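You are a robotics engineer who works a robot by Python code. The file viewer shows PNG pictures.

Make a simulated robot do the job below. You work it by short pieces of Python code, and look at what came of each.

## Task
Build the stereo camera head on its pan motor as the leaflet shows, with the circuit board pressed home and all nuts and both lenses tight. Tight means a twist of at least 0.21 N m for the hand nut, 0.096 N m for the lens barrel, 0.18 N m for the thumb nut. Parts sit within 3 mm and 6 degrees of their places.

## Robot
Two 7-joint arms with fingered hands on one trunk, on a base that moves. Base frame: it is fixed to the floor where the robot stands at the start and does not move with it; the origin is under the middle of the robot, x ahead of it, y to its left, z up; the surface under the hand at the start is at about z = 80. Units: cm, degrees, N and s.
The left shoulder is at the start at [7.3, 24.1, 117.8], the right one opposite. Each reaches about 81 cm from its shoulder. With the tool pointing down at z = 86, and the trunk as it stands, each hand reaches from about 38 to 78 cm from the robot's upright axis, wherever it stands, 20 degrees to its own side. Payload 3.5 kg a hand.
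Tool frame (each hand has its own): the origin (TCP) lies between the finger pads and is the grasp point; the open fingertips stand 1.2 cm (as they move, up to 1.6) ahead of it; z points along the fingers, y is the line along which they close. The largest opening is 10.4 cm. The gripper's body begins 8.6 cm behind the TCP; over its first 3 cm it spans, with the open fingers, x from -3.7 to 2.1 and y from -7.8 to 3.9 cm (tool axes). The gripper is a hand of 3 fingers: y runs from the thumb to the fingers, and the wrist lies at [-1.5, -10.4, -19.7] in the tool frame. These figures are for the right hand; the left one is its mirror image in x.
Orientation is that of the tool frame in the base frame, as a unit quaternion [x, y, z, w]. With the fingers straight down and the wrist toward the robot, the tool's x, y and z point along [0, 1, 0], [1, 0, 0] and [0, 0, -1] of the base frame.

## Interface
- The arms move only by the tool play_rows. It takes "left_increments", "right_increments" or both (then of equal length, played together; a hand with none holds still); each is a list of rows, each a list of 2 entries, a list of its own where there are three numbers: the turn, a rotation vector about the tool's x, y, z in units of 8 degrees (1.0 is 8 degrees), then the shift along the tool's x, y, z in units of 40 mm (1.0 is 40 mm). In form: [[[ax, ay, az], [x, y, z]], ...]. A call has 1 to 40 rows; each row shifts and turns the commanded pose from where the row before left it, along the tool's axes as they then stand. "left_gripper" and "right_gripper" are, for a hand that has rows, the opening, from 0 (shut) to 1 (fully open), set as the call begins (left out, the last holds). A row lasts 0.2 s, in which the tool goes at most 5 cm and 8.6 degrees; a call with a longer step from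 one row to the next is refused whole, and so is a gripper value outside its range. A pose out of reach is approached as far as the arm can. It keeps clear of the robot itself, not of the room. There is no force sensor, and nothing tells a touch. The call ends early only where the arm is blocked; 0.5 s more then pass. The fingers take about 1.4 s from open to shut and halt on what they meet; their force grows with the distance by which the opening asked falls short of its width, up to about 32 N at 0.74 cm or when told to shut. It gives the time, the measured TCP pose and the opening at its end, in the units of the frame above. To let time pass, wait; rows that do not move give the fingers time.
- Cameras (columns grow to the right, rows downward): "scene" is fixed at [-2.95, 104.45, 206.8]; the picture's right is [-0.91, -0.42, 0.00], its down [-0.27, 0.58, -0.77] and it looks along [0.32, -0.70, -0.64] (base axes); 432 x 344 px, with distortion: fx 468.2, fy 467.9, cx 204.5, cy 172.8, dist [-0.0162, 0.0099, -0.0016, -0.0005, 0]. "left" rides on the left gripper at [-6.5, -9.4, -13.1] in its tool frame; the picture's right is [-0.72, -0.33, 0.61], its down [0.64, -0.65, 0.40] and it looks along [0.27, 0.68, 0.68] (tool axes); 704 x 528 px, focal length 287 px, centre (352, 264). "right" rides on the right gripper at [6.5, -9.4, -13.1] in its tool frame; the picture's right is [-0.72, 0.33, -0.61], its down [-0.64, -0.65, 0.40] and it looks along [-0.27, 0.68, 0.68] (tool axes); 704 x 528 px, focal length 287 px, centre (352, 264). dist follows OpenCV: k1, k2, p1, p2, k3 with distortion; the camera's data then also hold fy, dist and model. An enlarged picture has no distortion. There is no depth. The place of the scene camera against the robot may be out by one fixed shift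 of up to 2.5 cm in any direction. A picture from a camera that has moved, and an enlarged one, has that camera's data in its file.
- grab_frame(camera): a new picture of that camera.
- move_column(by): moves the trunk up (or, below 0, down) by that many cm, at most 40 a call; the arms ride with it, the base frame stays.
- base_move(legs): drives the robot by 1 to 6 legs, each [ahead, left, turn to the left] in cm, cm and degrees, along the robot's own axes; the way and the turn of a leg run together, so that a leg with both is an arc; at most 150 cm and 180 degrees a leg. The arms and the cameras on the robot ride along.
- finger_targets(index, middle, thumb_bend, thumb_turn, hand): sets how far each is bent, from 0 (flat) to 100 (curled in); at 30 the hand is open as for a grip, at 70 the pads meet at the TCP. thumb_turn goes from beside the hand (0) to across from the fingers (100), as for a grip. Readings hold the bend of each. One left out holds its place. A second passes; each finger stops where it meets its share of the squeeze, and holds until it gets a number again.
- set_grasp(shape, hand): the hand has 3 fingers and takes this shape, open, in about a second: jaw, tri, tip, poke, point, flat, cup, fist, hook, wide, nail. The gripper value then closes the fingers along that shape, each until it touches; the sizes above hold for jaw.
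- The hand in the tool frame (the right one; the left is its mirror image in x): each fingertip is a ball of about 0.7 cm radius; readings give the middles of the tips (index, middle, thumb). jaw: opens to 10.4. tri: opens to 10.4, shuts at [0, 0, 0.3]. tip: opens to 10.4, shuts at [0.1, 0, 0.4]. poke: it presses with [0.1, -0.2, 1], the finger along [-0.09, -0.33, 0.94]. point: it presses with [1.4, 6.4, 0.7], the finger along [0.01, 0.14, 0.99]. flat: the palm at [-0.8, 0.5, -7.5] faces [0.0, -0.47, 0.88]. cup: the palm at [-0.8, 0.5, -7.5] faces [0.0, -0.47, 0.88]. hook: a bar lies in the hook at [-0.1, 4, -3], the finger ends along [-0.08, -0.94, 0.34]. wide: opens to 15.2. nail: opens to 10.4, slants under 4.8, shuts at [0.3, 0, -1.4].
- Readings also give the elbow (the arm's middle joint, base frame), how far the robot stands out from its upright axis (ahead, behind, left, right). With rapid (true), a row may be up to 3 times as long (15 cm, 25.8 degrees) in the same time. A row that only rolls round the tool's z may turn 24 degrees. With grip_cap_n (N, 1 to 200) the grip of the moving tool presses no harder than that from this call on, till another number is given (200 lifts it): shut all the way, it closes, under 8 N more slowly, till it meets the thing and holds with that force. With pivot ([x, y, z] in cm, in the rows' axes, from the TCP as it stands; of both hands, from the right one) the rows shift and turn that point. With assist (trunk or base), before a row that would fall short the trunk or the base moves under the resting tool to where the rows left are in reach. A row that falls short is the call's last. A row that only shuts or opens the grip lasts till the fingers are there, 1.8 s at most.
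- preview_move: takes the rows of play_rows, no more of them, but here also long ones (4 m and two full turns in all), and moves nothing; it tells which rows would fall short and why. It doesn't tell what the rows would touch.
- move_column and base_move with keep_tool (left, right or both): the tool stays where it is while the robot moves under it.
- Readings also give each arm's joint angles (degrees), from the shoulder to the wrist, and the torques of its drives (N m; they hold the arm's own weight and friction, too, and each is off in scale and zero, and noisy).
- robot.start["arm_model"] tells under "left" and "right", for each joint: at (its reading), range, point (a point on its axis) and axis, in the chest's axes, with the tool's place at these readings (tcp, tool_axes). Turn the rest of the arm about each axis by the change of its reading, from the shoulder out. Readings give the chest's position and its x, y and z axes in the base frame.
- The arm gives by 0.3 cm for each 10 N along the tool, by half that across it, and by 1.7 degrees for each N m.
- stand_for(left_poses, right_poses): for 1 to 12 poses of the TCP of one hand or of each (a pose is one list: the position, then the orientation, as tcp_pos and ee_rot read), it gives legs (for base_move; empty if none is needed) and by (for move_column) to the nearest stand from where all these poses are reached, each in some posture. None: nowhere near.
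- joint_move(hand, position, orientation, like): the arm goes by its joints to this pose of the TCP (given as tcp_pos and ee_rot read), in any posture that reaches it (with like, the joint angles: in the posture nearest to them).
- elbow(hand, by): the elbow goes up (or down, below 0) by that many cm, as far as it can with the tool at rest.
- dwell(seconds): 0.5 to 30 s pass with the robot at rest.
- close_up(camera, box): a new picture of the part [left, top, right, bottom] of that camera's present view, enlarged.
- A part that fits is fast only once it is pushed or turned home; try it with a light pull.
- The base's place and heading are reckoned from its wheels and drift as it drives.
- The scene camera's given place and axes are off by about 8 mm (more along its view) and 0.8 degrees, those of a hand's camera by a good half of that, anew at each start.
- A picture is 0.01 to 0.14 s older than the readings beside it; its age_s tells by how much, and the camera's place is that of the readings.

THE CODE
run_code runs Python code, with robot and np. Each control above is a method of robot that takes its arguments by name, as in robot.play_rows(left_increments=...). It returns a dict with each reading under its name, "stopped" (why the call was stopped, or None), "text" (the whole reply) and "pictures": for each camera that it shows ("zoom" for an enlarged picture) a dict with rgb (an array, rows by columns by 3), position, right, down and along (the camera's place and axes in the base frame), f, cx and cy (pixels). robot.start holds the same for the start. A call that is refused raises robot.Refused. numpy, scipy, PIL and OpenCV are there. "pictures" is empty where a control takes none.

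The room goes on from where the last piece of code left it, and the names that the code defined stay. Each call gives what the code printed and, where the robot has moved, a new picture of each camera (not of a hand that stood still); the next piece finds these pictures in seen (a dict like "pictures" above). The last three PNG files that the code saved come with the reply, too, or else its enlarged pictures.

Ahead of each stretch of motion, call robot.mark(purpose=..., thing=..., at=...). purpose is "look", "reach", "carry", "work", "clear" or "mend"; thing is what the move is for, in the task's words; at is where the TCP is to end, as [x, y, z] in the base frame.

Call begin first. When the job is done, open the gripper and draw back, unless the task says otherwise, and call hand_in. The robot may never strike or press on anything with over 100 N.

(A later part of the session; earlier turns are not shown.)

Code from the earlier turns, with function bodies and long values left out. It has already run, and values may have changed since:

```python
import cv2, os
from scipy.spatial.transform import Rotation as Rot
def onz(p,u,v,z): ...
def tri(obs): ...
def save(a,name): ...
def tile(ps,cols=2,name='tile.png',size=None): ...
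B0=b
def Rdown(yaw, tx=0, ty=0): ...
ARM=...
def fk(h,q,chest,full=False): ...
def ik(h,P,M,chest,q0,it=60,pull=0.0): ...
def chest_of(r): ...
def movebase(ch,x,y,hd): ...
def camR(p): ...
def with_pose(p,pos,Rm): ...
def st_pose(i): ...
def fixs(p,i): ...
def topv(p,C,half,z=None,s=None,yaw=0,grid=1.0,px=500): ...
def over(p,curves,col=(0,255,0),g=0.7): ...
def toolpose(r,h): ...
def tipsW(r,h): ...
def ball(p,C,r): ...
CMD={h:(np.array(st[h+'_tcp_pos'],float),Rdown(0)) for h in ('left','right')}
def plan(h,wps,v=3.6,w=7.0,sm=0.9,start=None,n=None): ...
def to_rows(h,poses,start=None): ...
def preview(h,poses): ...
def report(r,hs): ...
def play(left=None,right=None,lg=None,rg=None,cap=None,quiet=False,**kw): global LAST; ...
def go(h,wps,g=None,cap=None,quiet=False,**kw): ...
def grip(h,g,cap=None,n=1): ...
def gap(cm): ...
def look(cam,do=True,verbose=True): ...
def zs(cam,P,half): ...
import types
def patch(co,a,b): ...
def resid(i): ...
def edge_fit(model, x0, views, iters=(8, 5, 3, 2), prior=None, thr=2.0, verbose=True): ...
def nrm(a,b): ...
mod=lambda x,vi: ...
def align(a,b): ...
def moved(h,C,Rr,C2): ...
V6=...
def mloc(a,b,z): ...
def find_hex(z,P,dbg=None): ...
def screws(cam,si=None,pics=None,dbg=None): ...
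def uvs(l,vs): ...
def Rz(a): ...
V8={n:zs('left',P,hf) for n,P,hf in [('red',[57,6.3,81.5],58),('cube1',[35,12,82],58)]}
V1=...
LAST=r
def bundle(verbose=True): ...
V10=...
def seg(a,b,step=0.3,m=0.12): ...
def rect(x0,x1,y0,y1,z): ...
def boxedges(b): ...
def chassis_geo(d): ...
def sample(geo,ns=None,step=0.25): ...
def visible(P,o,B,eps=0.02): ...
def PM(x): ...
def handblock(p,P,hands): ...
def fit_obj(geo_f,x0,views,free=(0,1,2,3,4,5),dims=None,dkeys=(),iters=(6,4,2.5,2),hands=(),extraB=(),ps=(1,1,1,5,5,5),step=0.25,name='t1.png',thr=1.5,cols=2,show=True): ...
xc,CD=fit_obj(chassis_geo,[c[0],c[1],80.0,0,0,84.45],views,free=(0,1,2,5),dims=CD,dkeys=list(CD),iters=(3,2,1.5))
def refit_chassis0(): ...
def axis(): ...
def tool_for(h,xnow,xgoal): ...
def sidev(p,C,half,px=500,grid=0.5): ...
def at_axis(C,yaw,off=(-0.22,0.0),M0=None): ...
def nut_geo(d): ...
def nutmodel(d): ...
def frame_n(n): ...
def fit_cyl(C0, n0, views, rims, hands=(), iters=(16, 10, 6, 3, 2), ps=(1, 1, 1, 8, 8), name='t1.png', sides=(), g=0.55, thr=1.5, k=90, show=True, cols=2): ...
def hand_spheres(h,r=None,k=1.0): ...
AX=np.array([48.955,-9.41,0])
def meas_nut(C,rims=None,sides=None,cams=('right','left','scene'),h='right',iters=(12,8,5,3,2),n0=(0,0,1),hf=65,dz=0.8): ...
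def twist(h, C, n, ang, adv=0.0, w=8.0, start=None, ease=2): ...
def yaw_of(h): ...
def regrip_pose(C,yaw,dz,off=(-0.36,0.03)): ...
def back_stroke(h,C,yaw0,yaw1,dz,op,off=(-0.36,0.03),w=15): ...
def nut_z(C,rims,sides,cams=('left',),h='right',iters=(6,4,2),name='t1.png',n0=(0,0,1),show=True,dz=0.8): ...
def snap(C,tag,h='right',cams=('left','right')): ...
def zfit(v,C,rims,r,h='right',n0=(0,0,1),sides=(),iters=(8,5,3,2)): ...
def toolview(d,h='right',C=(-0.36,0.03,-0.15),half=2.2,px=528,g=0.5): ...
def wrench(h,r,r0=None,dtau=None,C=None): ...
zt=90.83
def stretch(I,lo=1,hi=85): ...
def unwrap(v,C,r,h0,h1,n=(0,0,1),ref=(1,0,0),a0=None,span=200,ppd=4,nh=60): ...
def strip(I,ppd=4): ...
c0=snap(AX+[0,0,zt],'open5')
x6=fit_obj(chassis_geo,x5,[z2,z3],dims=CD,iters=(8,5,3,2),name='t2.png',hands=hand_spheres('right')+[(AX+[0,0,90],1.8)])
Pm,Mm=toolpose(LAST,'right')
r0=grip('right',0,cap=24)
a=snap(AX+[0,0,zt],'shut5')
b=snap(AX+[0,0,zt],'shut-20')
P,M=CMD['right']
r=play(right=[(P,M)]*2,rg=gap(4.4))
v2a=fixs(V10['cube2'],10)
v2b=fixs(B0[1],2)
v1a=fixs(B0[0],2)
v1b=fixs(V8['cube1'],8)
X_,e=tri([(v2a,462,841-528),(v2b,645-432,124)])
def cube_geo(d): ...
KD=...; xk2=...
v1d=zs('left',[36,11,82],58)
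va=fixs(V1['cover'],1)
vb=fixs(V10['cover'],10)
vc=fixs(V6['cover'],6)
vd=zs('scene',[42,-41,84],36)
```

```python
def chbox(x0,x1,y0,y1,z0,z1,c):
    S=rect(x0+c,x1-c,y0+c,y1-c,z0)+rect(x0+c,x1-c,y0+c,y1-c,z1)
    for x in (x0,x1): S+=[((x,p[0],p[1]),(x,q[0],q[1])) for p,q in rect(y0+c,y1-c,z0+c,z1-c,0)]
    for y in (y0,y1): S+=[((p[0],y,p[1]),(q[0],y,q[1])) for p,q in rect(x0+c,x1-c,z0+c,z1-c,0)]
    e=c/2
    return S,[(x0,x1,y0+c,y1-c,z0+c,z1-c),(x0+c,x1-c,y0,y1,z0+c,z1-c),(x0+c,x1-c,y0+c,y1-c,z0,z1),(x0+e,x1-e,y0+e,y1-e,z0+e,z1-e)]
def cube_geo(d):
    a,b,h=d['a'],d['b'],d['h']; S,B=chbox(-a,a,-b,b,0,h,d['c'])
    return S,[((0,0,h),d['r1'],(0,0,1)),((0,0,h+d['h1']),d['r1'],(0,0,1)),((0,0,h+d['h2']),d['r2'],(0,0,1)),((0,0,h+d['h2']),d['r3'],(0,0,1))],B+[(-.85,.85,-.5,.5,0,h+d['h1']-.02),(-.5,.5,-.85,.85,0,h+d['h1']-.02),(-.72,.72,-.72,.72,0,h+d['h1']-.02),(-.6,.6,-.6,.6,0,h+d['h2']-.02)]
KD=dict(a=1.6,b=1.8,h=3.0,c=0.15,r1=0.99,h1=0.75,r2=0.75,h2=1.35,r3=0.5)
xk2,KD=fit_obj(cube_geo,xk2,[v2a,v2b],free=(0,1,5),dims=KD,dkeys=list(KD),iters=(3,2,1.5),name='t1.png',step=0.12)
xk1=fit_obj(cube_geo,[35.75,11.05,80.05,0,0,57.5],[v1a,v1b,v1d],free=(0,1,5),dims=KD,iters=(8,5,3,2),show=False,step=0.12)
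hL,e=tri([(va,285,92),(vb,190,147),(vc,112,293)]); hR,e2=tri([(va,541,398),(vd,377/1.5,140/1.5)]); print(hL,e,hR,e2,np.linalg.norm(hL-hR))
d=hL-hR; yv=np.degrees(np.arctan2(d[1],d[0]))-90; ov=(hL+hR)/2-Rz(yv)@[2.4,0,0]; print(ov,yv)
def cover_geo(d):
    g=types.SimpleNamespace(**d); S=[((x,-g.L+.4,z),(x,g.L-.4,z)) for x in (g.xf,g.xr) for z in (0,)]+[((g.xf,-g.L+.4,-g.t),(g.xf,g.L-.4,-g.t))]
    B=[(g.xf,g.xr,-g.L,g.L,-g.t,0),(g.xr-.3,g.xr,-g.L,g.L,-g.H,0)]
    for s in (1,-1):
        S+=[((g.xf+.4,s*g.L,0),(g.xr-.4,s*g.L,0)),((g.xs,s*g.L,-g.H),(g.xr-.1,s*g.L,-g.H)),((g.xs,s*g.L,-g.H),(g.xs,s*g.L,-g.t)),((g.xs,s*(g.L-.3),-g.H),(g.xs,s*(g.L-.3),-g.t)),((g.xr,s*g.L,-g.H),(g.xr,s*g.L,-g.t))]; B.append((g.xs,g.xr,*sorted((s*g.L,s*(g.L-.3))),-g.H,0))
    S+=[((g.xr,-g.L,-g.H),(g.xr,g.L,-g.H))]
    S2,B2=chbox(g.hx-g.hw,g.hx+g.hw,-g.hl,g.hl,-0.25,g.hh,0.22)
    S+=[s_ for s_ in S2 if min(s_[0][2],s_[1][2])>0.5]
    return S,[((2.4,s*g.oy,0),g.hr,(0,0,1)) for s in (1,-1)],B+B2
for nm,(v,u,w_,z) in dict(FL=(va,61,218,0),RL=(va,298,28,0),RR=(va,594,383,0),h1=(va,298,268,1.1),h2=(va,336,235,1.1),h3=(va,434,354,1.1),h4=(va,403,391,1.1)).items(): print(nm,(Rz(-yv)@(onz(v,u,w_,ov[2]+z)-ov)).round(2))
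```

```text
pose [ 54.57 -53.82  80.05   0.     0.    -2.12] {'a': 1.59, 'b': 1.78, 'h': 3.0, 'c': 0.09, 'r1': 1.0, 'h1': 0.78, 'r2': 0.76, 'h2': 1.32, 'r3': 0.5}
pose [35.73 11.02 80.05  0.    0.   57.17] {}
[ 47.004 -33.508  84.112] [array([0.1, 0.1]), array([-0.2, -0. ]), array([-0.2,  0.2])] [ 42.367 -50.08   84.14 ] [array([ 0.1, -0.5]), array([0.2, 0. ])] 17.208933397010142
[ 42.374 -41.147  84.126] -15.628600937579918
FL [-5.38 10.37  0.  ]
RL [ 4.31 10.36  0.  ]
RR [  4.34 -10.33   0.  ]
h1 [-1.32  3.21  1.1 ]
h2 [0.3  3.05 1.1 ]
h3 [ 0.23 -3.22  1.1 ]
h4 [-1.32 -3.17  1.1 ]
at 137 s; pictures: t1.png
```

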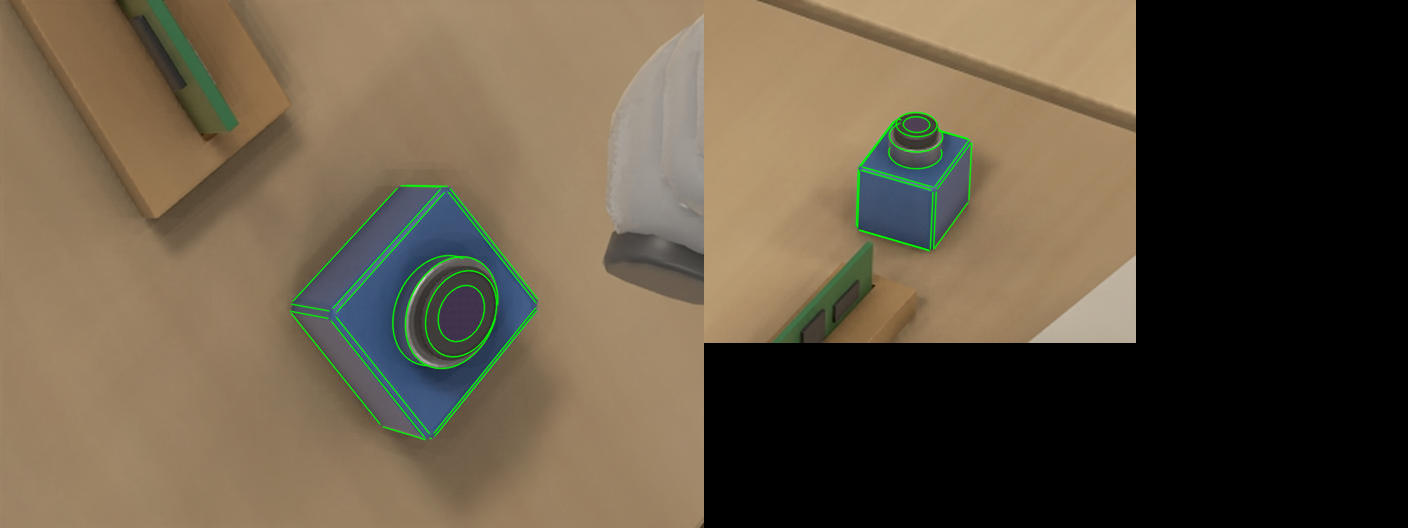

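```python
KD.update(a=1.6,b=1.8,h=3.0,c=0.1)
COV0=np.r_[ov,0,0,yv]
xch=x6.copy()
def chP(X,Y,Z): P,M=PM(xch); return P+M@[X,Y,Z]
AL=47
Pk,Mk=PM(xk2); Mg=Rdown(xk2[5]-90,0,90-AL); Pp=Pk+Mk@[-1.0,0,1.0]; Pg=Pp-Mg@[0.1,0,0.35]
P,M=CMD['right']
ps=plan('right',[(P+[0,0,2],M,1.5),(P+[0,-1,7.5],M,3),(Pg+[-2,8,13],Rdown(-78,0,33)),(Pg+[0,0,6.5],Mg,2.5)],w=7.8)
Mp=Rdown(xch[5]+90,0,-AL); Ppl=chP(-2.8,-6.6,3.2)-Mp@[0.1,0,0.35]
def rollz(M,a): return M@Rot.from_euler('z',a,degrees=True).as_matrix()
ps2=plan('right',[(Pg,Mg),(Pg+[0,0,6],Mg),([55,-45,96],rollz(Mg,-50)),([54,-30,99],rollz(Mg,-120)),(Ppl+[0,0,6],Mp),(Ppl,Mp)],start=ps[-1],w=7.8)
print(len(ps),len(ps2)); print(preview('right',ps+ps2))
ch=chest_of(LAST); q=np.array(LAST['right_joint angles'])
for i,(P_,M_) in enumerate(ps+ps2):
    q,e=ik('right',P_,M_,ch,q,30,0.3)
    if i%4==0 or e>0.2: pts=fk('right',q,ch,True)[2]; print(i,P_.round(0),q.round(0),round(e,2),'elbow',pts[3].round(0),'wrist',pts[5].round(0))
```

```text
20 30
right hand would fall short: row 6, 7, 8, 9, 10, 11, 16, 17, 18, 19, 20, 21, 22, 23, 24 (row 6: joint 6, 7 at its end (1 is at the shoulder); short by 4.6 cm and 8.0 degrees; another posture of the arm reaches the last pose; with assist the robot looks for a place from which the rows are in reach)
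right fingertips at the last pose, as now bent (base frame): [[45.3, -12.7, 90.5], [46.6, -12.7, 91.8], [45.0, -18.6, 91.1]]
0 [49. -9. 91.] [  98.    1. -103.   95.   60. -102.  130.] 0.0 elbow [ 45. -34. 117.] wrist [ 39.  -7. 111.]
4 [ 49. -13.  98.] [ 110.    7. -103.  105.   70. -103.  136.] 0.0 elbow [ 45. -37. 123.] wrist [ 38. -10. 117.]
8 [ 50. -26.  96.] [ 113.   27. -112.  130.   66. -106.  167.] 0.01 elbow [ 46. -47. 124.] wrist [ 37. -22. 114.]
10 [ 50. -33.  96.] [ 103.   42. -107.  138.   55. -114.  171.] 0.6 elbow [ 44. -55. 119.] wrist [ 37. -29. 113.]
11 [ 51. -37.  95.] [ 100.   51. -105.  141.   50. -114.  171.] 1.13 elbow [ 42. -59. 118.] wrist [ 38. -32. 112.]
12 [ 51. -40.  95.] [  95.   59. -102.  143.   44. -114.  171.] 1.34 elbow [ 40. -63. 116.] wrist [ 38. -35. 112.]
13 [ 51. -44.  94.] [  87.   65.  -96.  143.   38. -114.  171.] 1.37 elbow [ 37. -65. 114.] wrist [ 38. -37. 111.]
14 [ 52. -46.  93.] [  74.   70.  -87.  143.   31. -114.  171.] 1.16 elbow [ 35. -67. 113.] wrist [ 38. -39. 109.]
15 [ 52. -48.  92.] [  58.   72.  -74.  142.   23. -114.  171.] 0.85 elbow [ 33. -68. 111.] wrist [ 38. -41. 107.]
16 [ 52. -50.  91.] [  43.   71.  -63.  140.   16. -114.  171.] 0.54 elbow [ 31. -68. 109.] wrist [ 38. -41. 105.]
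20 [ 53. -54.  87.] [  12.   62.  -35.  132.   -1. -111.  164.] 0.02 elbow [ 26. -68. 102.] wrist [ 39. -43. 100.]
24 [ 53. -53.  87.] [  -2.   36.  -10.  133.  -24. -105.  131.] 0.01 elbow [ 19. -61.  93.] wrist [ 39. -42. 100.]
28 [ 54. -48.  93.] [  0.  32. -14. 140. -38. -97.  99.] 0.01 elbow [ 19. -59.  92.] wrist [ 36. -39. 103.]
31 [ 55. -43.  96.] [ -1.  22. -12. 143. -42. -80.  71.] 0.49 elbow [ 17. -54.  90.] wrist [ 35. -38. 104.]
32 [ 55. -42.  97.] [ -2.  18. -12. 143. -43. -74.  62.] 0.79 elbow [ 16. -53.  89.] wrist [ 35. -37. 103.]
33 [ 55. -40.  97.] [ -3.  14. -11. 143. -42. -67.  52.] 1.06 elbow [ 15. -51.  88.] wrist [ 34. -37. 103.]
34 [ 55. -38.  97.] [ -4.   9. -10. 143. -39. -61.  41.] 1.31 elbow [ 14. -49.  88.] wrist [ 34. -37. 103.]
35 [ 54. -37.  98.] [ -4.   4.  -8. 143. -34. -56.  28.] 1.55 elbow [ 13. -46.  88.] wrist [ 34. -36. 104.]
36 [ 54. -35.  98.] [ -3.  -1.  -7. 143. -27. -53.  12.] 1.76 elbow [ 13. -44.  88.] wrist [ 34. -36. 104.]
37 [ 54. -33.  98.] [ -2.  -5.  -6. 143. -19. -53.  -2.] 1.92 elbow [ 13. -42.  88.] wrist [ 35. -36. 105.]
38 [ 54. -32.  99.] [  0.  -6.  -6. 143. -13. -56. -14.] 2.01 elbow [ 14. -41.  88.] wrist [ 35. -35. 105.]
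39 [ 54. -30.  99.] [  2.  -7.  -8. 143. -10. -60. -22.] 2.1 elbow [ 15. -40.  88.] wrist [ 35. -34. 106.]
40 [ 53. -28.  99.] [  4.  -7. -11. 143.  -9. -64. -29.] 2.23 elbow [ 16. -40.  88.] wrist [ 35. -33. 107.]
41 [ 52. -26.  98.] [  5.  -6. -15. 143. -10. -68. -33.] 2.28 elbow [ 16. -39.  88.] wrist [ 35. -32. 108.]
42 [ 50. -24.  98.] [  8.  -5. -20. 143. -11. -74. -36.] 2.16 elbow [ 18. -40.  88.] wrist [ 34. -30. 109.]
43 [ 49. -22.  98.] [ 11.  -2. -26. 143. -12. -80. -38.] 1.83 elbow [ 19. -40.  88.] wrist [ 33. -29. 109.]
44 [ 48. -20.  98.] [ 15.   0. -31. 143. -11. -86. -39.] 1.29 elbow [ 22. -41.  88.] wrist [ 32. -28. 110.]
45 [ 47. -18.  97.] [ 19.   3. -37. 143.  -9. -91. -39.] 0.54 elbow [ 24. -41.  89.] wrist [ 32. -27. 111.]
48 [ 45. -16.  92.] [ 17.   8. -44. 138.  -9. -85. -40.] 0.0 elbow [ 23. -44.  88.] wrist [ 31. -25. 107.]
at 137 s; pictures: scene
```

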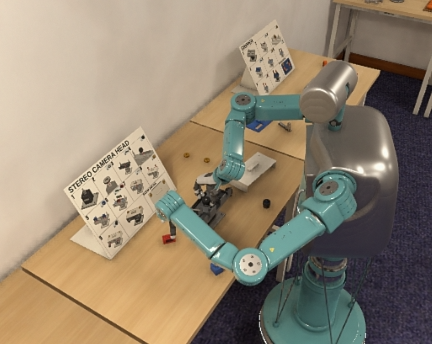

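```python
def simulate(h,poses,ch,q,verbose=False,pull=0.3):
    worst=0;log=[]
    for i,(P_,M_) in enumerate(poses):
        q,e=ik(h,P_,M_,ch,q,25,pull); worst=max(worst,e); A=ARM[h]['rng']; log.append(np.minimum(q-A[:,0],A[:,1]-q))
        if verbose and (i%4==0 or e>0.2): pts=fk(h,q,ch,True)[2]; print(i,P_.round(0),q.round(0),round(e,2),'elbow',pts[3].round(0),'wrist',pts[5].round(0))
    return round(worst,2),np.min(log,0).round(0),q
def chest_at(dz,pitch,x=3.1,y=-22.14,hd=15):
    Ry=Rot.from_euler('y',pitch,degrees=True).as_matrix()
    return movebase((np.array([36.6*np.sin(np.radians(pitch)),0,118.09+dz]),Ry),x,y,hd)
q0=np.array(LAST['right_joint angles'])
for dz in (8,14,20):
    for pitch in (8.5,0):
        print(dz,pitch,simulate('right',ps+ps2,chest_at(dz,pitch),q0)[:2])
Pk1,Mk1=PM(xk1); Mg1=Rdown(xk1[5]-90,0,-(90-AL)); print(Mg1[:,2],Mg1[:,0]); Pp1=Pk1+Mk1@[1.0,0,1.0]; Pg1=Pp1-Mg1@[-0.1,0,0.35]
Mp1=Rdown(xch[5]-90,0,AL); Ppl1=chP(-2.8,6.6,3.2)-Mp1@[-0.1,0,0.35]
pl1=plan('left',[(Pg1+[0,0,6.5],Mg1),(Pg1,Mg1),(Pg1+[0,0,8],Mg1),(Ppl1+[0,2,6],Mp1),(Ppl1,Mp1)])
for dz,pitch in ((0,8.5),(8,4),(14,0),(20,0)): print('left',dz,simulate('left',pl1,chest_at(dz,pitch),np.array(LAST['left_joint angles']))[:2])
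```

```text
8 8.5 (np.float64(0.59), array([ 57.,  23.,  38.,   5., 107.,   1.,   1.]))
8 0 (np.float64(0.02), array([ 64.,  21.,  37.,  15., 110.,   5.,   2.]))
14 8.5 (np.float64(0.02), array([ 55.,  21.,  35.,  14., 106.,   1.,   3.]))
14 0 (np.float64(0.02), array([ 59.,  18.,  34.,  23., 112.,   7.,   3.]))
20 8.5 (np.float64(0.02), array([55., 18., 31., 25., 96.,  6.,  5.]))
20 0 (np.float64(0.02), array([ 58.,  14.,  33.,  34., 101.,  13.,   8.]))
[-0.37  -0.573 -0.731] [ 0.397  0.615 -0.682]
left 0 (np.float64(0.0), array([102.,  67., 100.,  20.,  49.,  38.,  98.]))
left 8 (np.float64(0.0), array([97., 61., 97., 33., 54., 40., 80.]))
left 14 (np.float64(0.01), array([91., 49., 96., 23., 58., 34., 63.]))
left 20 (np.float64(12.38), array([87., 38., 96.,  4., 64., 33., 47.]))
at 137 s; pictures: none, as the robot has not moved
```

```python
robot.mark(purpose='clear',thing='hand nut',at=[48.9,-9.3,102.7])
r=robot.move_column(by=12); LAST=r; print(r['text'])
```

```text
time: 139.4
left_tcp_pos: [51.91, 12.87, 107.81]
left_ee_rot: [0.93, 0.368, -0.004, -0.002]
left_finger_gap: 6.41
left_shape: jaw
left_bend: [45.0, 45.0, 45.0, 100.0]
left_fingertips: [[-0.55, 3.88, 0.42], [1.17, 3.89, 0.43], [0.05, -4.04, 0.36]]
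left_joint angles: [61.6, 32.6, -35.5, 76.2, 75.1, -84.5, -35.7]
left_joint torques: [12.18, 2.44, 3.31, 4.56, 0.56, 0.36, -0.07]
left_elbow: [19.73, 22.72, 117.9]
right_tcp_pos: [48.89, -9.26, 102.72]
right_ee_rot: [0.821, 0.571, 0.001, 0.0]
right_finger_gap: 4.52
right_shape: jaw
right_bend: [53.0, 53.0, 52.0, 100.0]
right_fingertips: [[0.57, 2.94, 0.46], [-1.25, 2.99, 0.36], [-0.07, -3.03, 0.35]]
right_joint angles: [70.6, 0.9, -78.3, 88.6, 30.5, -114.8, 107.5]
right_joint torques: [17.85, -1.59, 5.2, 2.1, -0.32, -0.1, 0.05]
right_elbow: [40.08, -34.75, 118.94]
trunk travel left (down, up): [-39.4, 36.0]
robot x, y, heading: [2.92, -22.17, 14.9]
stands out: [61.5, 24.0, 46.4, 29.8]
chest position: [5.28, -21.53, 130.16]
chest axes: [[0.9637, 0.2593, -0.0643], [-0.2598, 0.9657, -0.0001], [0.062, 0.0168, 0.9979]]
at 139 s; pictures: scene, right, left
```

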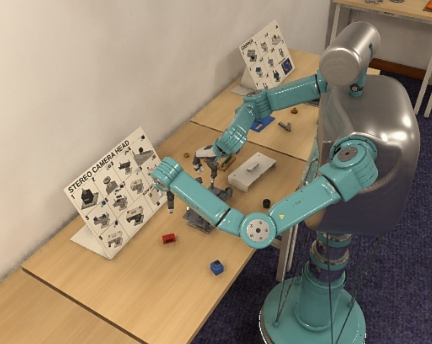

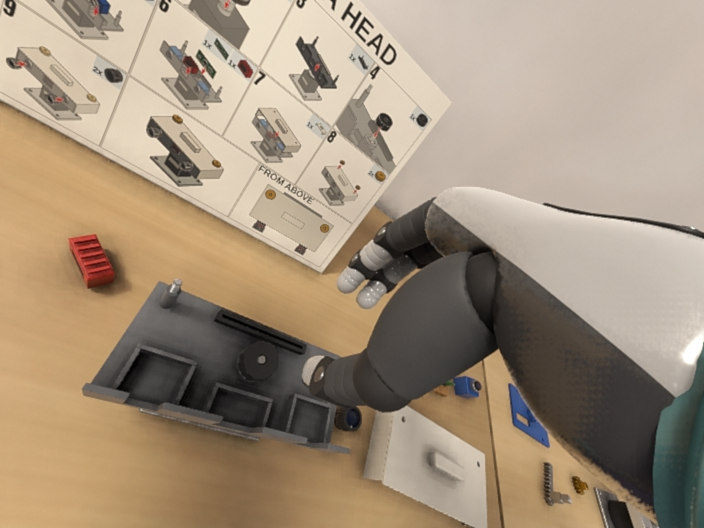

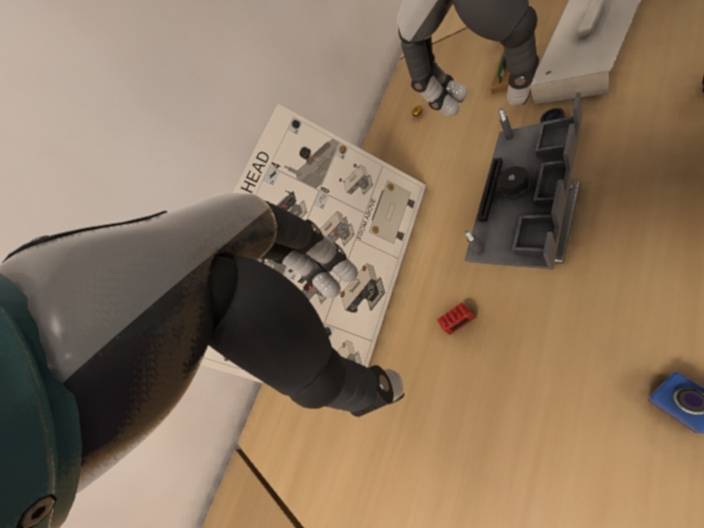

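```python
def resync(h,r=None):
    P,M=toolpose(r or LAST,h); CMD[h]=(P,M)
resync('left'); CMD['right']=(toolpose(r,'right')[0],Rdown(yaw_of('right')-0.35))
look('left',do=False); look('right',do=False); screws('left'); screws('right'); bundle(False)
NUTS=[(AX+[0,0,90],1.75)]
za=zs('left',xch[:3]+[0,0,1],100); zb=zs('right',xch[:3]+[0,0,1],150)
xch=fit_obj(chassis_geo,xch,[za,zb],dims=CD,iters=(6,4,2),name='t1.png',hands=hand_spheres('right')+NUTS)
v1e=zs('left',xk1[:3]+[0,0,2],58); xk1=fit_obj(cube_geo,xk1,[v1a,v1d,v1e],free=(0,1,5),dims=KD,iters=(6,4,2),show=False,step=0.12)
VR={n:zs('left',P,hf) for n,P,hf in [('red',[57,6.3,81.5],58)]}; VR['red2']=zs('right',[57,6.3,81.5],58)
robot.mark(purpose='reach',thing='camera module',at=Pg.tolist())
r=robot.set_grasp(shape='tip',hand='right'); LAST=r; print(r['right_fingertips'],r['right_bend'],r['right_finger_gap'])
P,M=CMD['right']
ps=plan('right',[(Pg+[-1,8,15],Rdown(-72,0,36)),(Pg+[0,0,6.5],Mg,2.5)],w=7.8)
Mp=Rdown(xch[5]+90,0,-AL); Ppl=chP(-2.8,-6.6,3.2)-Mp@[0.1,0,0.35]
ps2=plan('right',[(Pg,Mg),(Pg+[0,0,6],Mg),([56,-45,95],rollz(Mg,-50)),([55,-30,97],rollz(Mg,-120)),(Ppl+[0,0,6],Mp),(Ppl,Mp)],start=ps[-1],w=7.8)
print(len(ps),len(ps2)); print(preview('right',ps+ps2))
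```

```text
station 40 left 55
station 41 right 86
pose [48.95 -9.45 87.67 -0.02 -0.02 -6.58] {}
pose [35.73 11.04 80.05  0.    0.   56.78] {}
[[0.06, 5.38, 0.39], [-0.89, -0.42, -4.47], [0.02, -5.87, 0.17]] [33.0, 91.0, 34.0, 97.0] 9.43
18 30
every row is in reach
right fingertips at the last pose, as now bent (base frame): [[46.1, -10.3, 90.9], [42.6, -15.7, 94.9], [44.7, -21.6, 91.1]]
at 141 s; pictures: scene, right, t1.png
```

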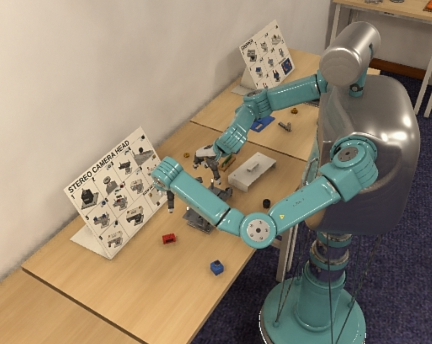

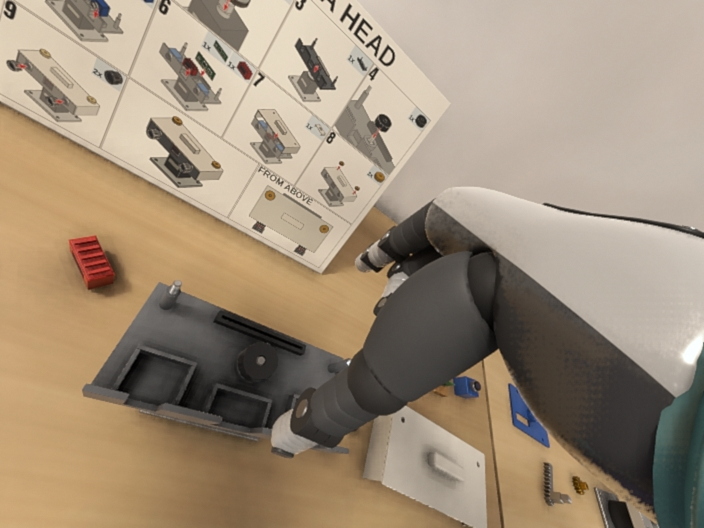

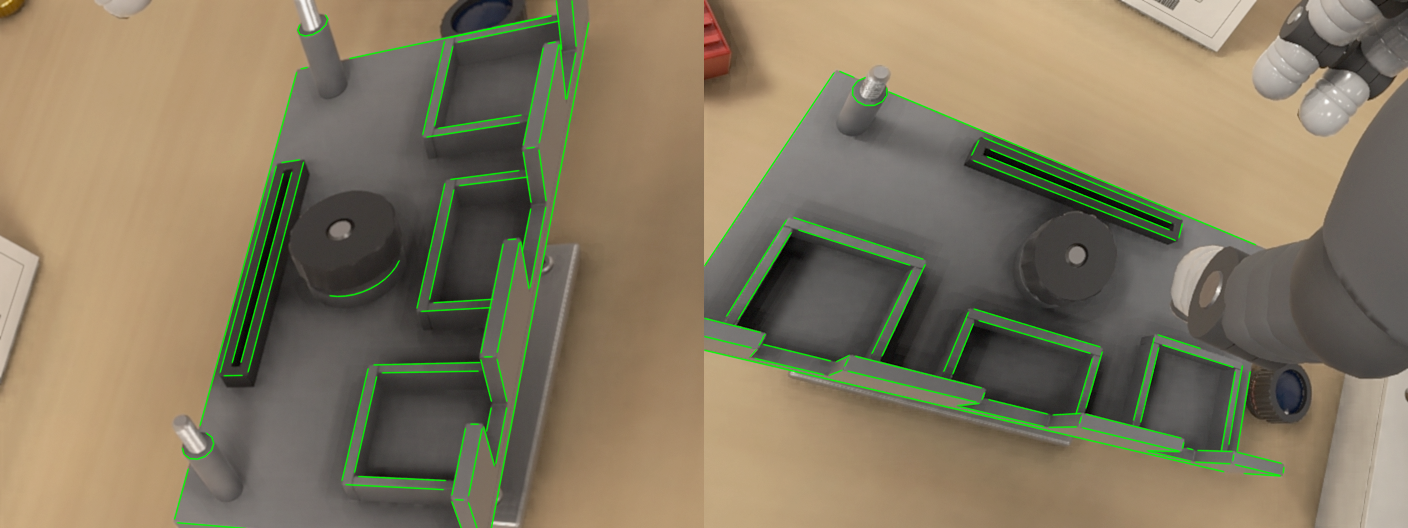

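```python
r=play(right=ps,rg=gap(5.6)); print(r['right_fingertips'],r['right_elbow'])
look('right',do=False); screws('right'); bundle(False)
z=zs('right',xk2[:3]+[0,0,2],70)
xk2b=fit_obj(cube_geo,xk2,[z],free=(0,1,5),dims=KD,iters=(8,5,3,2),step=0.12,hands=hand_spheres('right')); print(xk2)
zsn=zs('scene',[48,-50,88],40); save(cv2.resize(zsn['rgb'],None,fx=2,fy=2,interpolation=cv2.INTER_CUBIC),'t2.png')
```

```text
right t 146.6 P [ 53.32 -53.92  87.76] err [ 0.06 -0.14  0.02] ang [ 0.01 -0.18 -0.1 ] gap 5.57 q [15, 53, -51, 109, -8, -97, 172] stop None
[[0.0, 3.54, 0.35], [-0.85, -0.32, -4.67], [0.05, -3.63, 0.27]] [24.81, -64.97, 110.72]
station 42 right 0
pose [ 54.53 -53.76  80.05   0.     0.    -2.6 ] {}
[ 54.573 -53.825  80.05    0.      0.     -2.117]
at 147 s; pictures: scene, right, t1.png, t2.png
```

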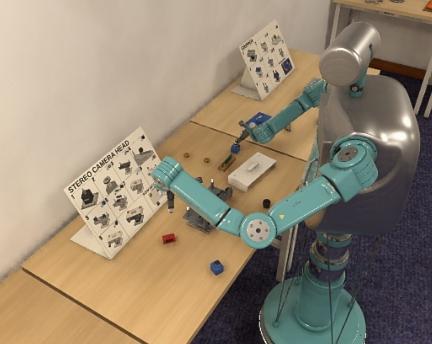

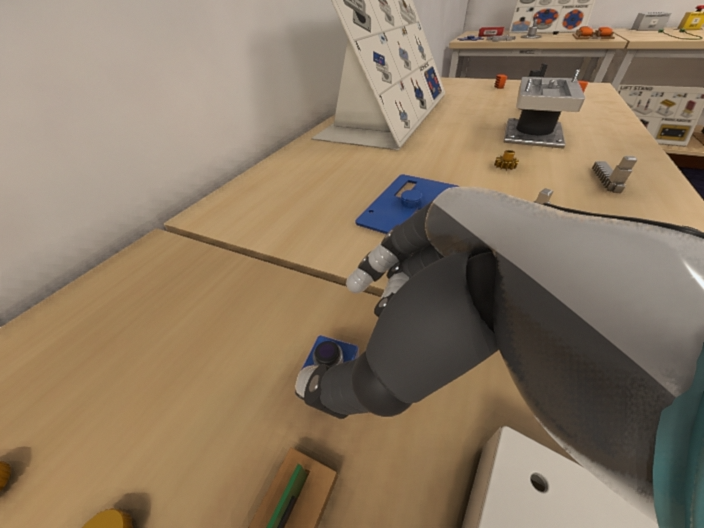

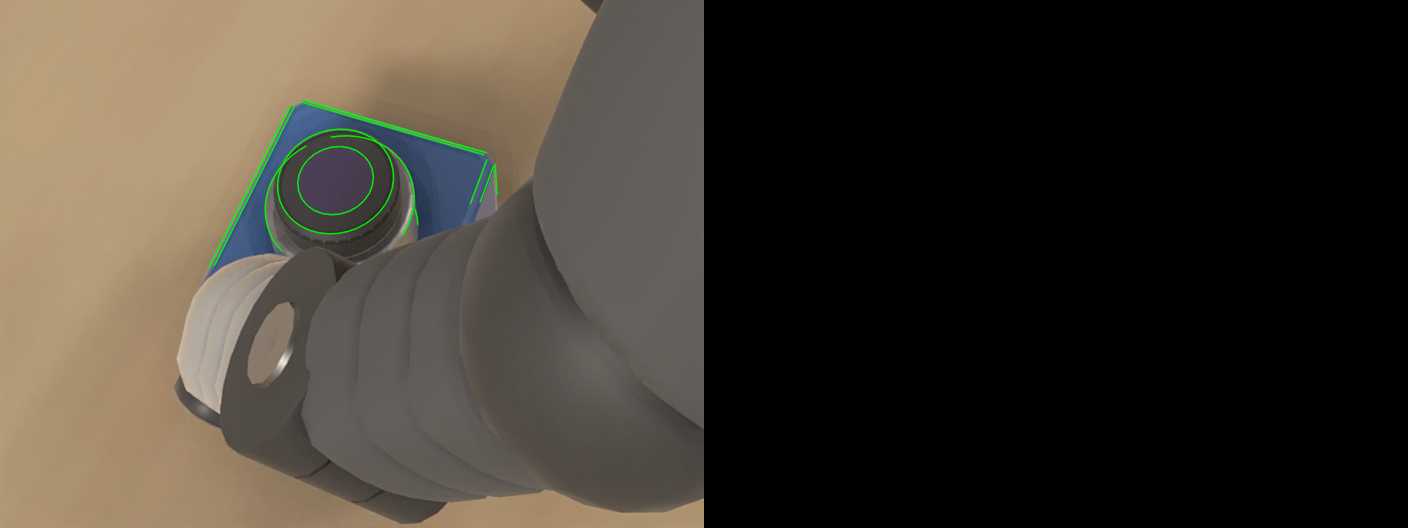

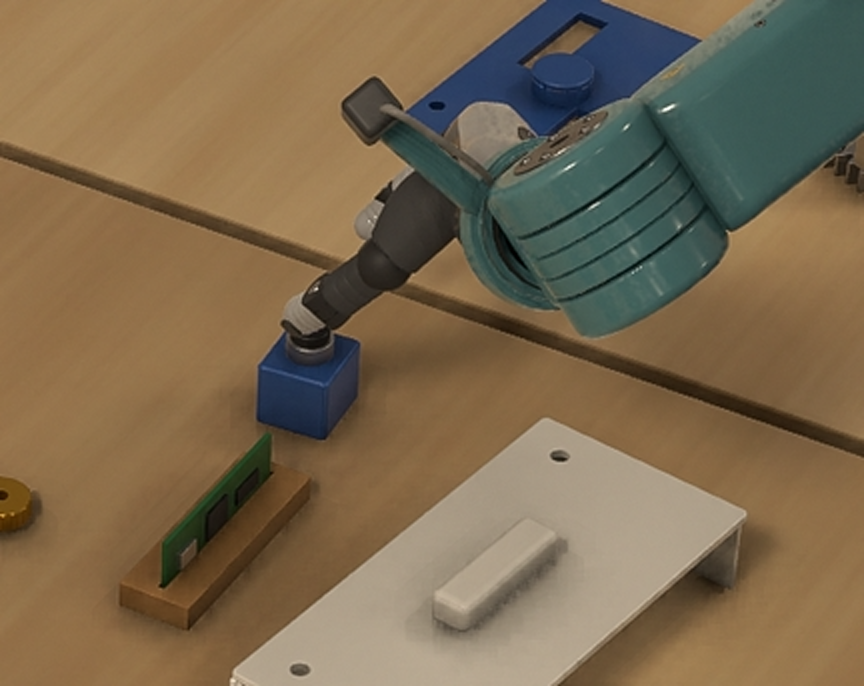

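```python
Pg2=Pg+[-0.04,0.1,-0.03]
r=go('right',[(Pg2+[0,0,1.2],Mg,2.0),(Pg2,Mg,0.7)],sm=0.6); print(r['right_fingertips'])
r=grip('right',0,cap=16)
robot.mark(purpose='carry',thing='camera module',at=Ppl.tolist())
r=go('right',[(Pg2+[0,0,1.5],Mg,0.9),(Pg2+[0.3,0.5,6],Mg,2.2)],sm=0.6); print(r['right_fingertips'])
look('right',do=False)
x0=xk2b+[0.3,0.5,6,0,0,0]
z=zs('right',x0[:3]+[0,0,2],80); zc=zs('scene',x0[:3]+[0,0,2],18)
xk=fit_obj(cube_geo,x0,[z,zc],dims=KD,iters=(12,8,5,3,2),step=0.12,hands=hand_spheres('right'))
```

```text
right t 148.2 P [ 53.26 -53.71  81.26] err [ 0.04 -0.03  0.05] ang [ 0.01 -0.18 -0.1 ] gap 5.57 q [9, 43, -46, 94, -17, -88, 172] stop None
[[0.0, 3.54, 0.35], [-0.85, -0.32, -4.67], [0.05, -3.63, 0.27]]
right t 150.1 P [ 53.26 -53.7   81.24] err [ 0.04 -0.02  0.03] ang [ 0.01 -0.18 -0.1 ] gap 3.06 q [9, 43, -46, 94, -16, -88, 172] stop None
  tips [[0.18, 2.03, 0.39], [-0.87, -0.24, -5.25], [0.03, -2.44, 0.3]] bend [59.0, 96.0, 57.0, 100.0]
right t 151.6 P [ 53.46 -53.35  87.31] err [-0.06 -0.17  0.1 ] ang [-0.1   0.08 -0.14] gap 3.01 q [1, 39, -28, 107, -21, -93, 156] stop None
[[0.05, 2.11, 0.4], [-0.9, -0.3, -5.89], [-0.05, -2.37, 0.28]]
station 43 right 0
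pose [ 54.75 -53.23  85.97   0.08   1.68  -2.99] {}
at 152 s; pictures: scene, right, t1.png
```

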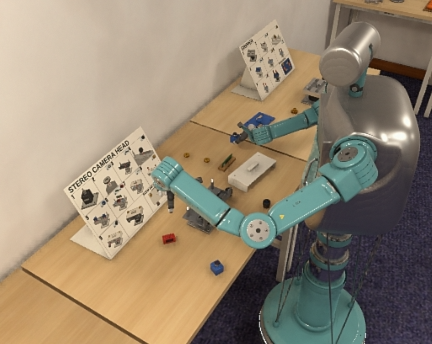

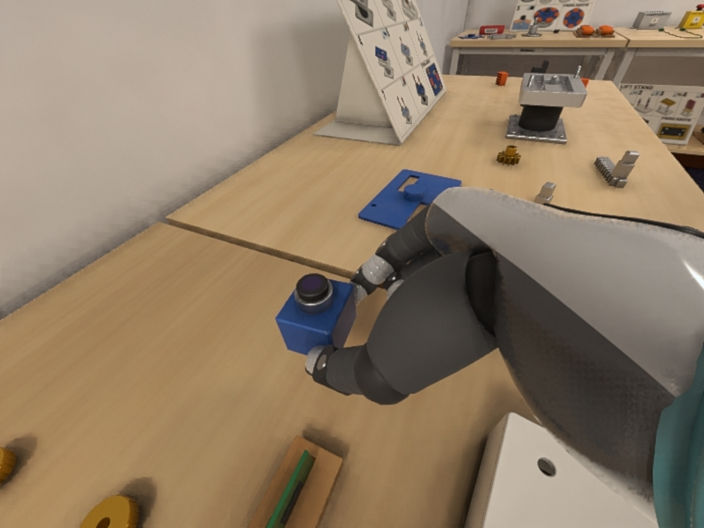

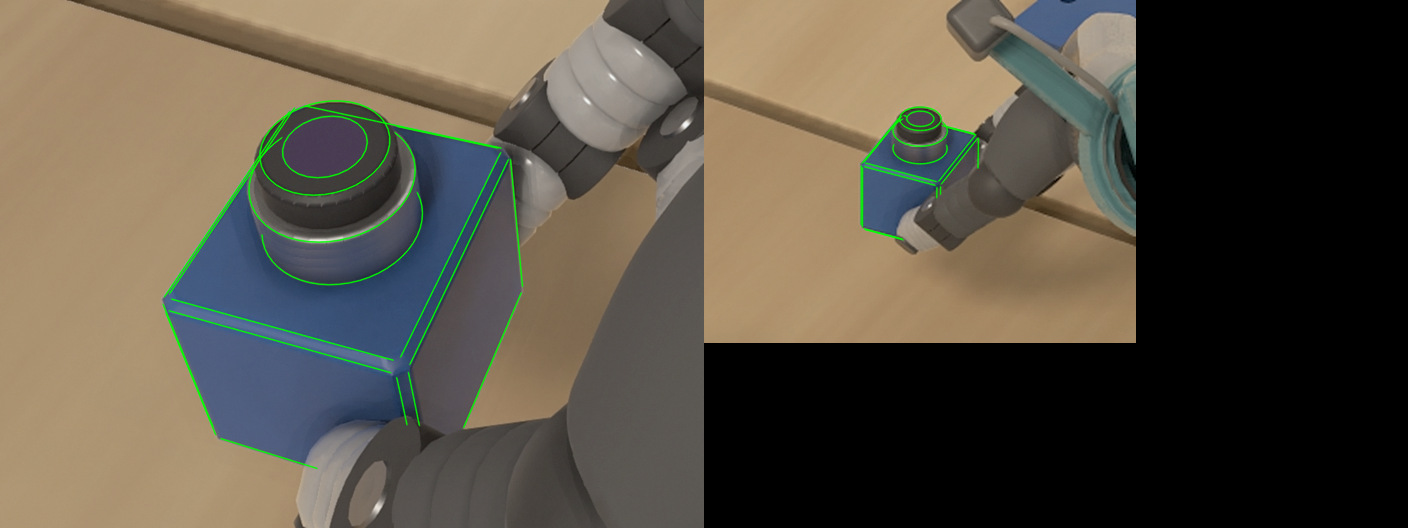

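```python
def xf_geo(geo,A,t):
    S,Cc,B=geo; f=lambda p:A@np.array(p,float)+t
    B2=[]
    for b in B:
        c=np.array([f([b[0],b[2],b[4]]),f([b[1],b[3],b[5]])]); B2.append(tuple(np.stack([c.min(0),c.max(0)],1).ravel()))
    return [(f(a),f(b)) for a,b in S],[(f(c),r_,A@np.array(n,float)) for c,r_,n in Cc],B2
Acube=np.array([[0,0,-1],[0,-1,0],[-1,0,0.]]).T; tcube=np.array([1.5,0,1.6])   # placed frame: origin at the middle of the bottom
def cube_geo2(d): return xf_geo(cube_geo(d),Acube,tcube)
def to_x(P,M):
    a=Rot.from_matrix(M).as_euler('xyz',degrees=True); return np.r_[P,a]
def held(h,P,M):  # pose of the part in the commanded tool frame
    Pt,Mt=CMD[h]; return Mt.T@(P-Pt),Mt.T@M
def tool_at(hp,P,M): Mt=M@hp[1].T; return P-Mt@hp[0],Mt
def part_at(h,hp): Pt,Mt=CMD[h]; return Pt+Mt@hp[0],Mt@hp[1]
Pk,Mk=PM(xk); M2=Mk@Acube.T; P2=Pk-M2@tcube; hp=held('right',P2,M2)
Mc=PM(xch)[1]; XK=-3.265
goal=lambda dz,Y=-6.615: tool_at(hp,chP(XK,Y,0.53+dz),Mc)
print(goal(0)[0],Ppl,goal(0)[1][:,2])
ps=plan('right',[([56,-45,95],rollz(Mg,-50)),([55,-30,98],rollz(Mg,-120)),(goal(7.0)[0]+[0.5,-1,0],goal(0)[1]),goal(2.6)+(1.8,)],w=7.8)
print(preview('right',ps))
low=[ (tool_at((-hp[1].T@hp[0]*0,np.eye(3)),*p)[0]+p[1]@hp[0]).round(1).tolist() for p in ps[-10:]]; print(low)
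```

```text
[ 45.242 -15.674  91.064] [ 45.224 -15.667  91.18 ] [ 0.706 -0.091 -0.703]
every row is in reach
right fingertips at the last pose, as now bent (base frame): [[45.8, -13.7, 93.4], [41.7, -15.5, 98.5], [45.2, -18.1, 93.5]]
[[52.4, -24.6, 95.6], [51.1, -23.0, 95.4], [49.7, -21.5, 95.3], [48.4, -20.1, 95.3], [47.1, -18.6, 95.2], [46.1, -17.4, 94.8], [45.4, -16.5, 93.8], [45.1, -16.0, 92.5], [45.0, -15.8, 91.3], [44.9, -15.7, 90.8]]
at 152 s; pictures: scene
```

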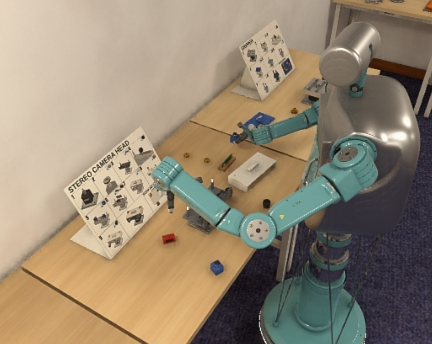

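```python
ps=plan('right',[([56,-45,95],rollz(Mg,-50)),([55,-30,98],rollz(Mg,-120)),(goal(7.0)[0]+[0.5,-1,0],goal(0)[1]),goal(3.9)+(1.6,)],w=7.8)
r=play(right=ps); print(r['right_fingertips'])
def meas_part(h,geo,dims,hp,other,hf=75,dzc=1.6,iters=(14,10,6,3,2),extra=(),chs=True,name='t1.png',step=0.12,cams=None):
    look(h,do=False); screws(h); bundle(False)
    P,M=part_at(h,hp); x0=to_x(P,M); C=P+M[:,2]*dzc; hs=hand_spheres(h)
    if chs:
        zc=zs(h,chP(-1,(C-chP(0,0,0))@PM(xch)[1][:,1]*0.6,2),190)
        xx=fit_obj(chassis_geo,xch,[zc],dims=CD,iters=(5,3,2),name='t2.png',hands=hs+NUTS+[(C,2.6)]+list(extra))
        # shift this camera so that the chassis is where the other views put it
        Pa,Ma=PM(xx); Pb,Mb=PM(xch); Rr=Mb@Ma.T; print('camera corr at part',(Pb+Rr@(C-Pa)-C).round(3))
        adj=lambda v: with_pose(v,Pb+Rr@(v['position']-Pa),Rr@camR(v))
    else: adj=lambda v:v
    vs=[adj(zs(h,C,hf))]+[zs(c,C,18 if c=='scene' else 58) for c in other]
    x=fit_obj(geo,x0,vs,dims=dims,iters=iters,step=step,hands=hs,name=name,ps=(1,1,1,10,10,10))
    P,M=PM(x); Pc,Mc=PM(xch); print('in chassis',to_x(Mc.T@(P-Pc),Mc.T@M).round(2))
    return held(h,P,M)
hp=meas_part('right',cube_geo2,KD,hp,['left','scene'])
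```

```text
right t 157.6 P [ 45.14 -15.67  94.93] err [-0.1   0.   -0.03] ang [-0.05  0.07  0.11] gap 2.92 q [49, 31, -87, 122, -4, -70, 12] stop None
[[-0.15, 2.12, 0.38], [-0.87, -0.19, -5.92], [0.21, -2.36, 0.3]]
station 44 right 23
pose [48.98 -9.41 87.58 -0.01 -0.09 -6.63] {}
camera corr at part [-0.013 -0.046  0.095]
pose [ 44.91 -15.62  92.06   1.47   0.54  -7.6 ] {}
in chassis [-3.3  -6.59  4.39  1.49  0.56 -1.01]
at 158 s; pictures: scene, right, t2.png, t1.png
```

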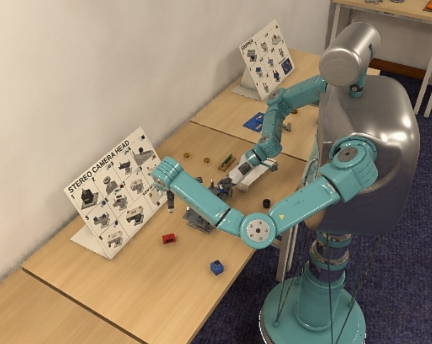

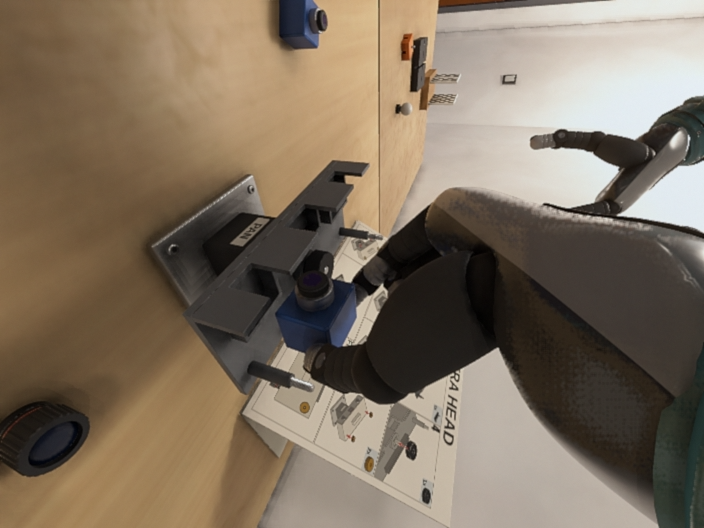

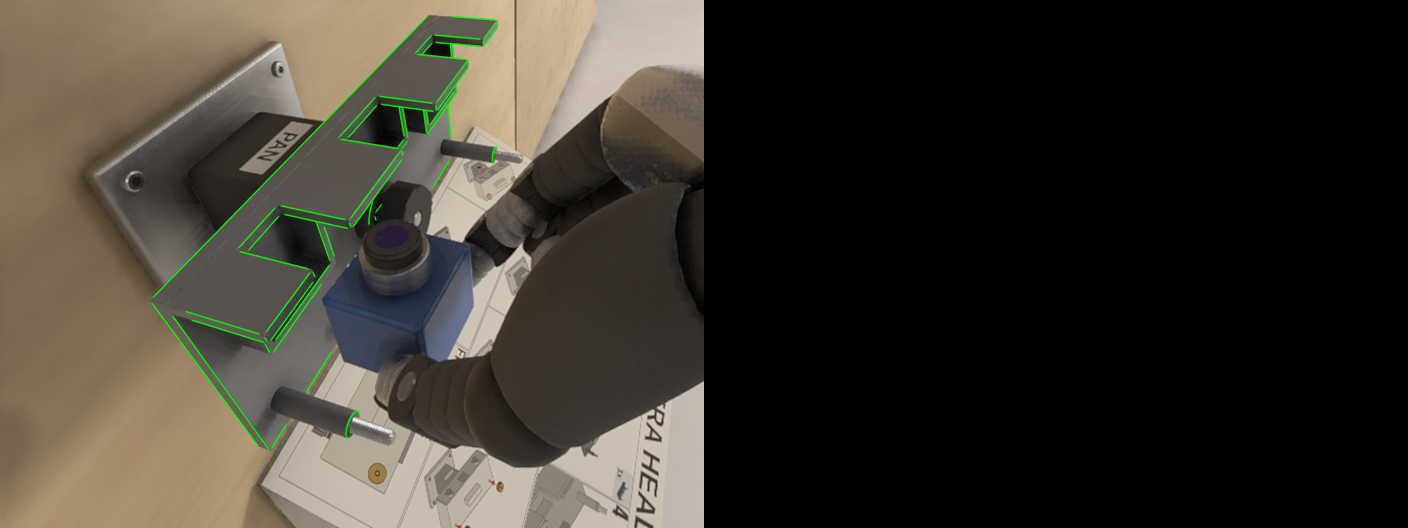

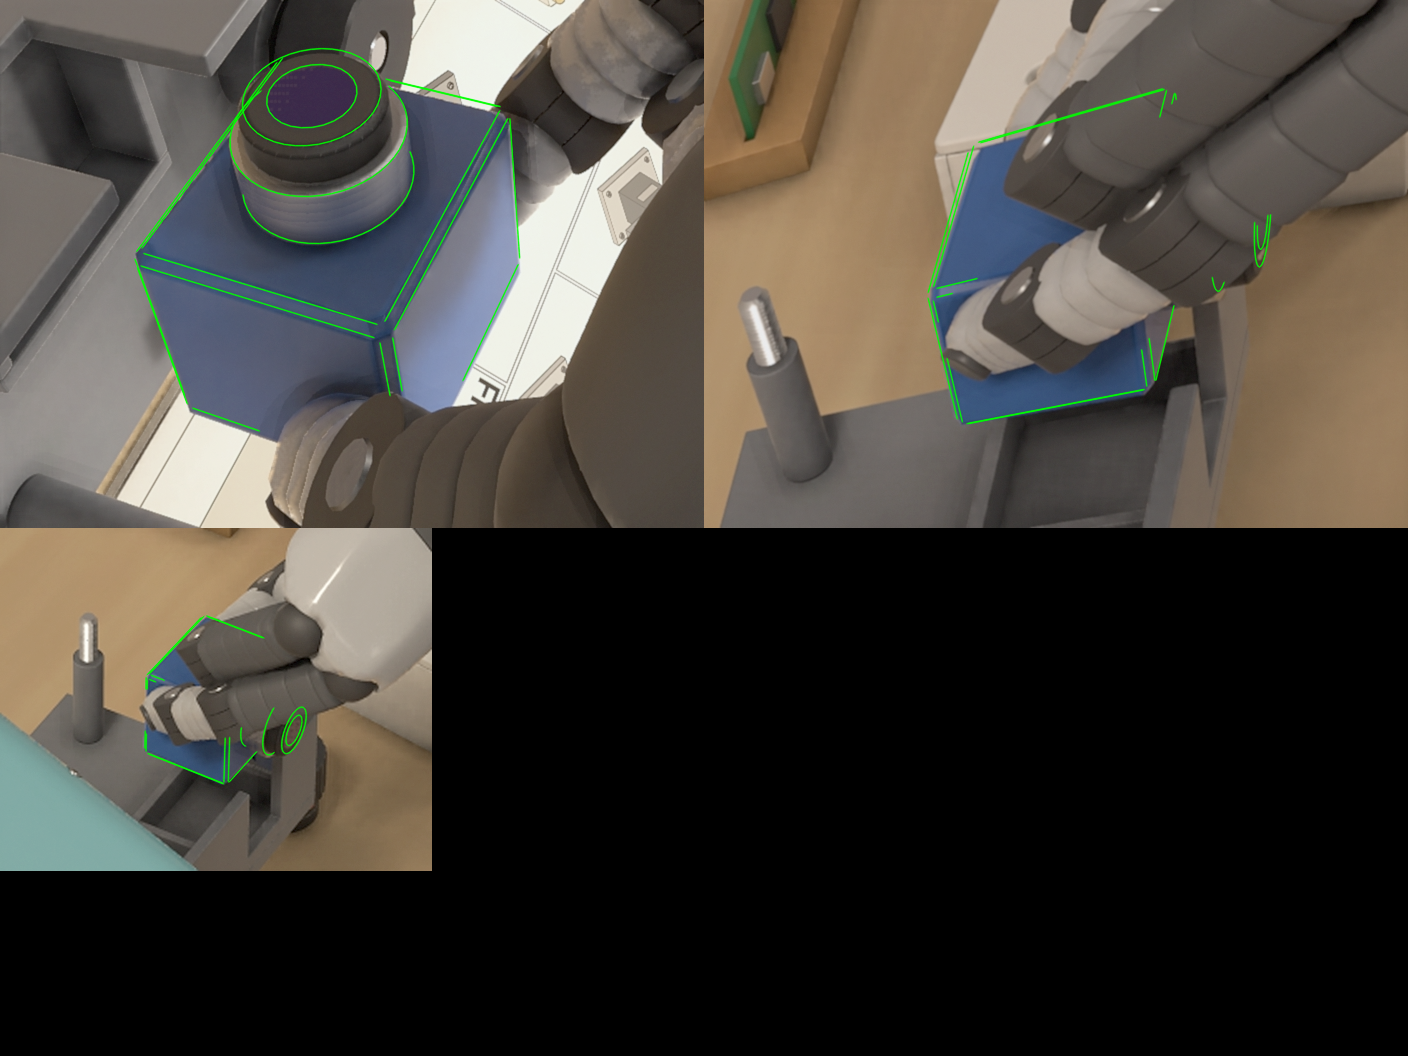

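```python
Mc=PM(xch)[1]
goal=lambda dz,dx=0,Y=-6.615,dy=0: tool_at(hp,chP(XK+dx,Y+dy,0.53+dz),Mc)
r=go('right',[goal(3.5,0.12)+(0.4,),goal(2.0,0.1)+(0.6,),goal(1.45,0)+(0.4,)],sm=0.5)
hp=meas_part('right',cube_geo2,KD,hp,['left'],iters=(8,5,3,2))
```

```text
right t 159.3 P [ 45.26 -15.73  92.57] err [ 0.   -0.11  0.02] ang [-0.04  0.18  0.07] gap 2.88 q [48, 30, -89, 118, -6, -68, 13] stop None
station 45 right 29
pose [48.96 -9.43 87.56 -0.05 -0.1  -6.55] {}
camera corr at part [-0.013 -0.029  0.109]
pose [ 45.01 -15.64  89.69  -1.33  -0.43  -6.78] {}
in chassis [-3.21 -6.59  2.02 -1.31 -0.41 -0.2 ]
at 159 s; pictures: scene, right, t2.png, t1.png
```

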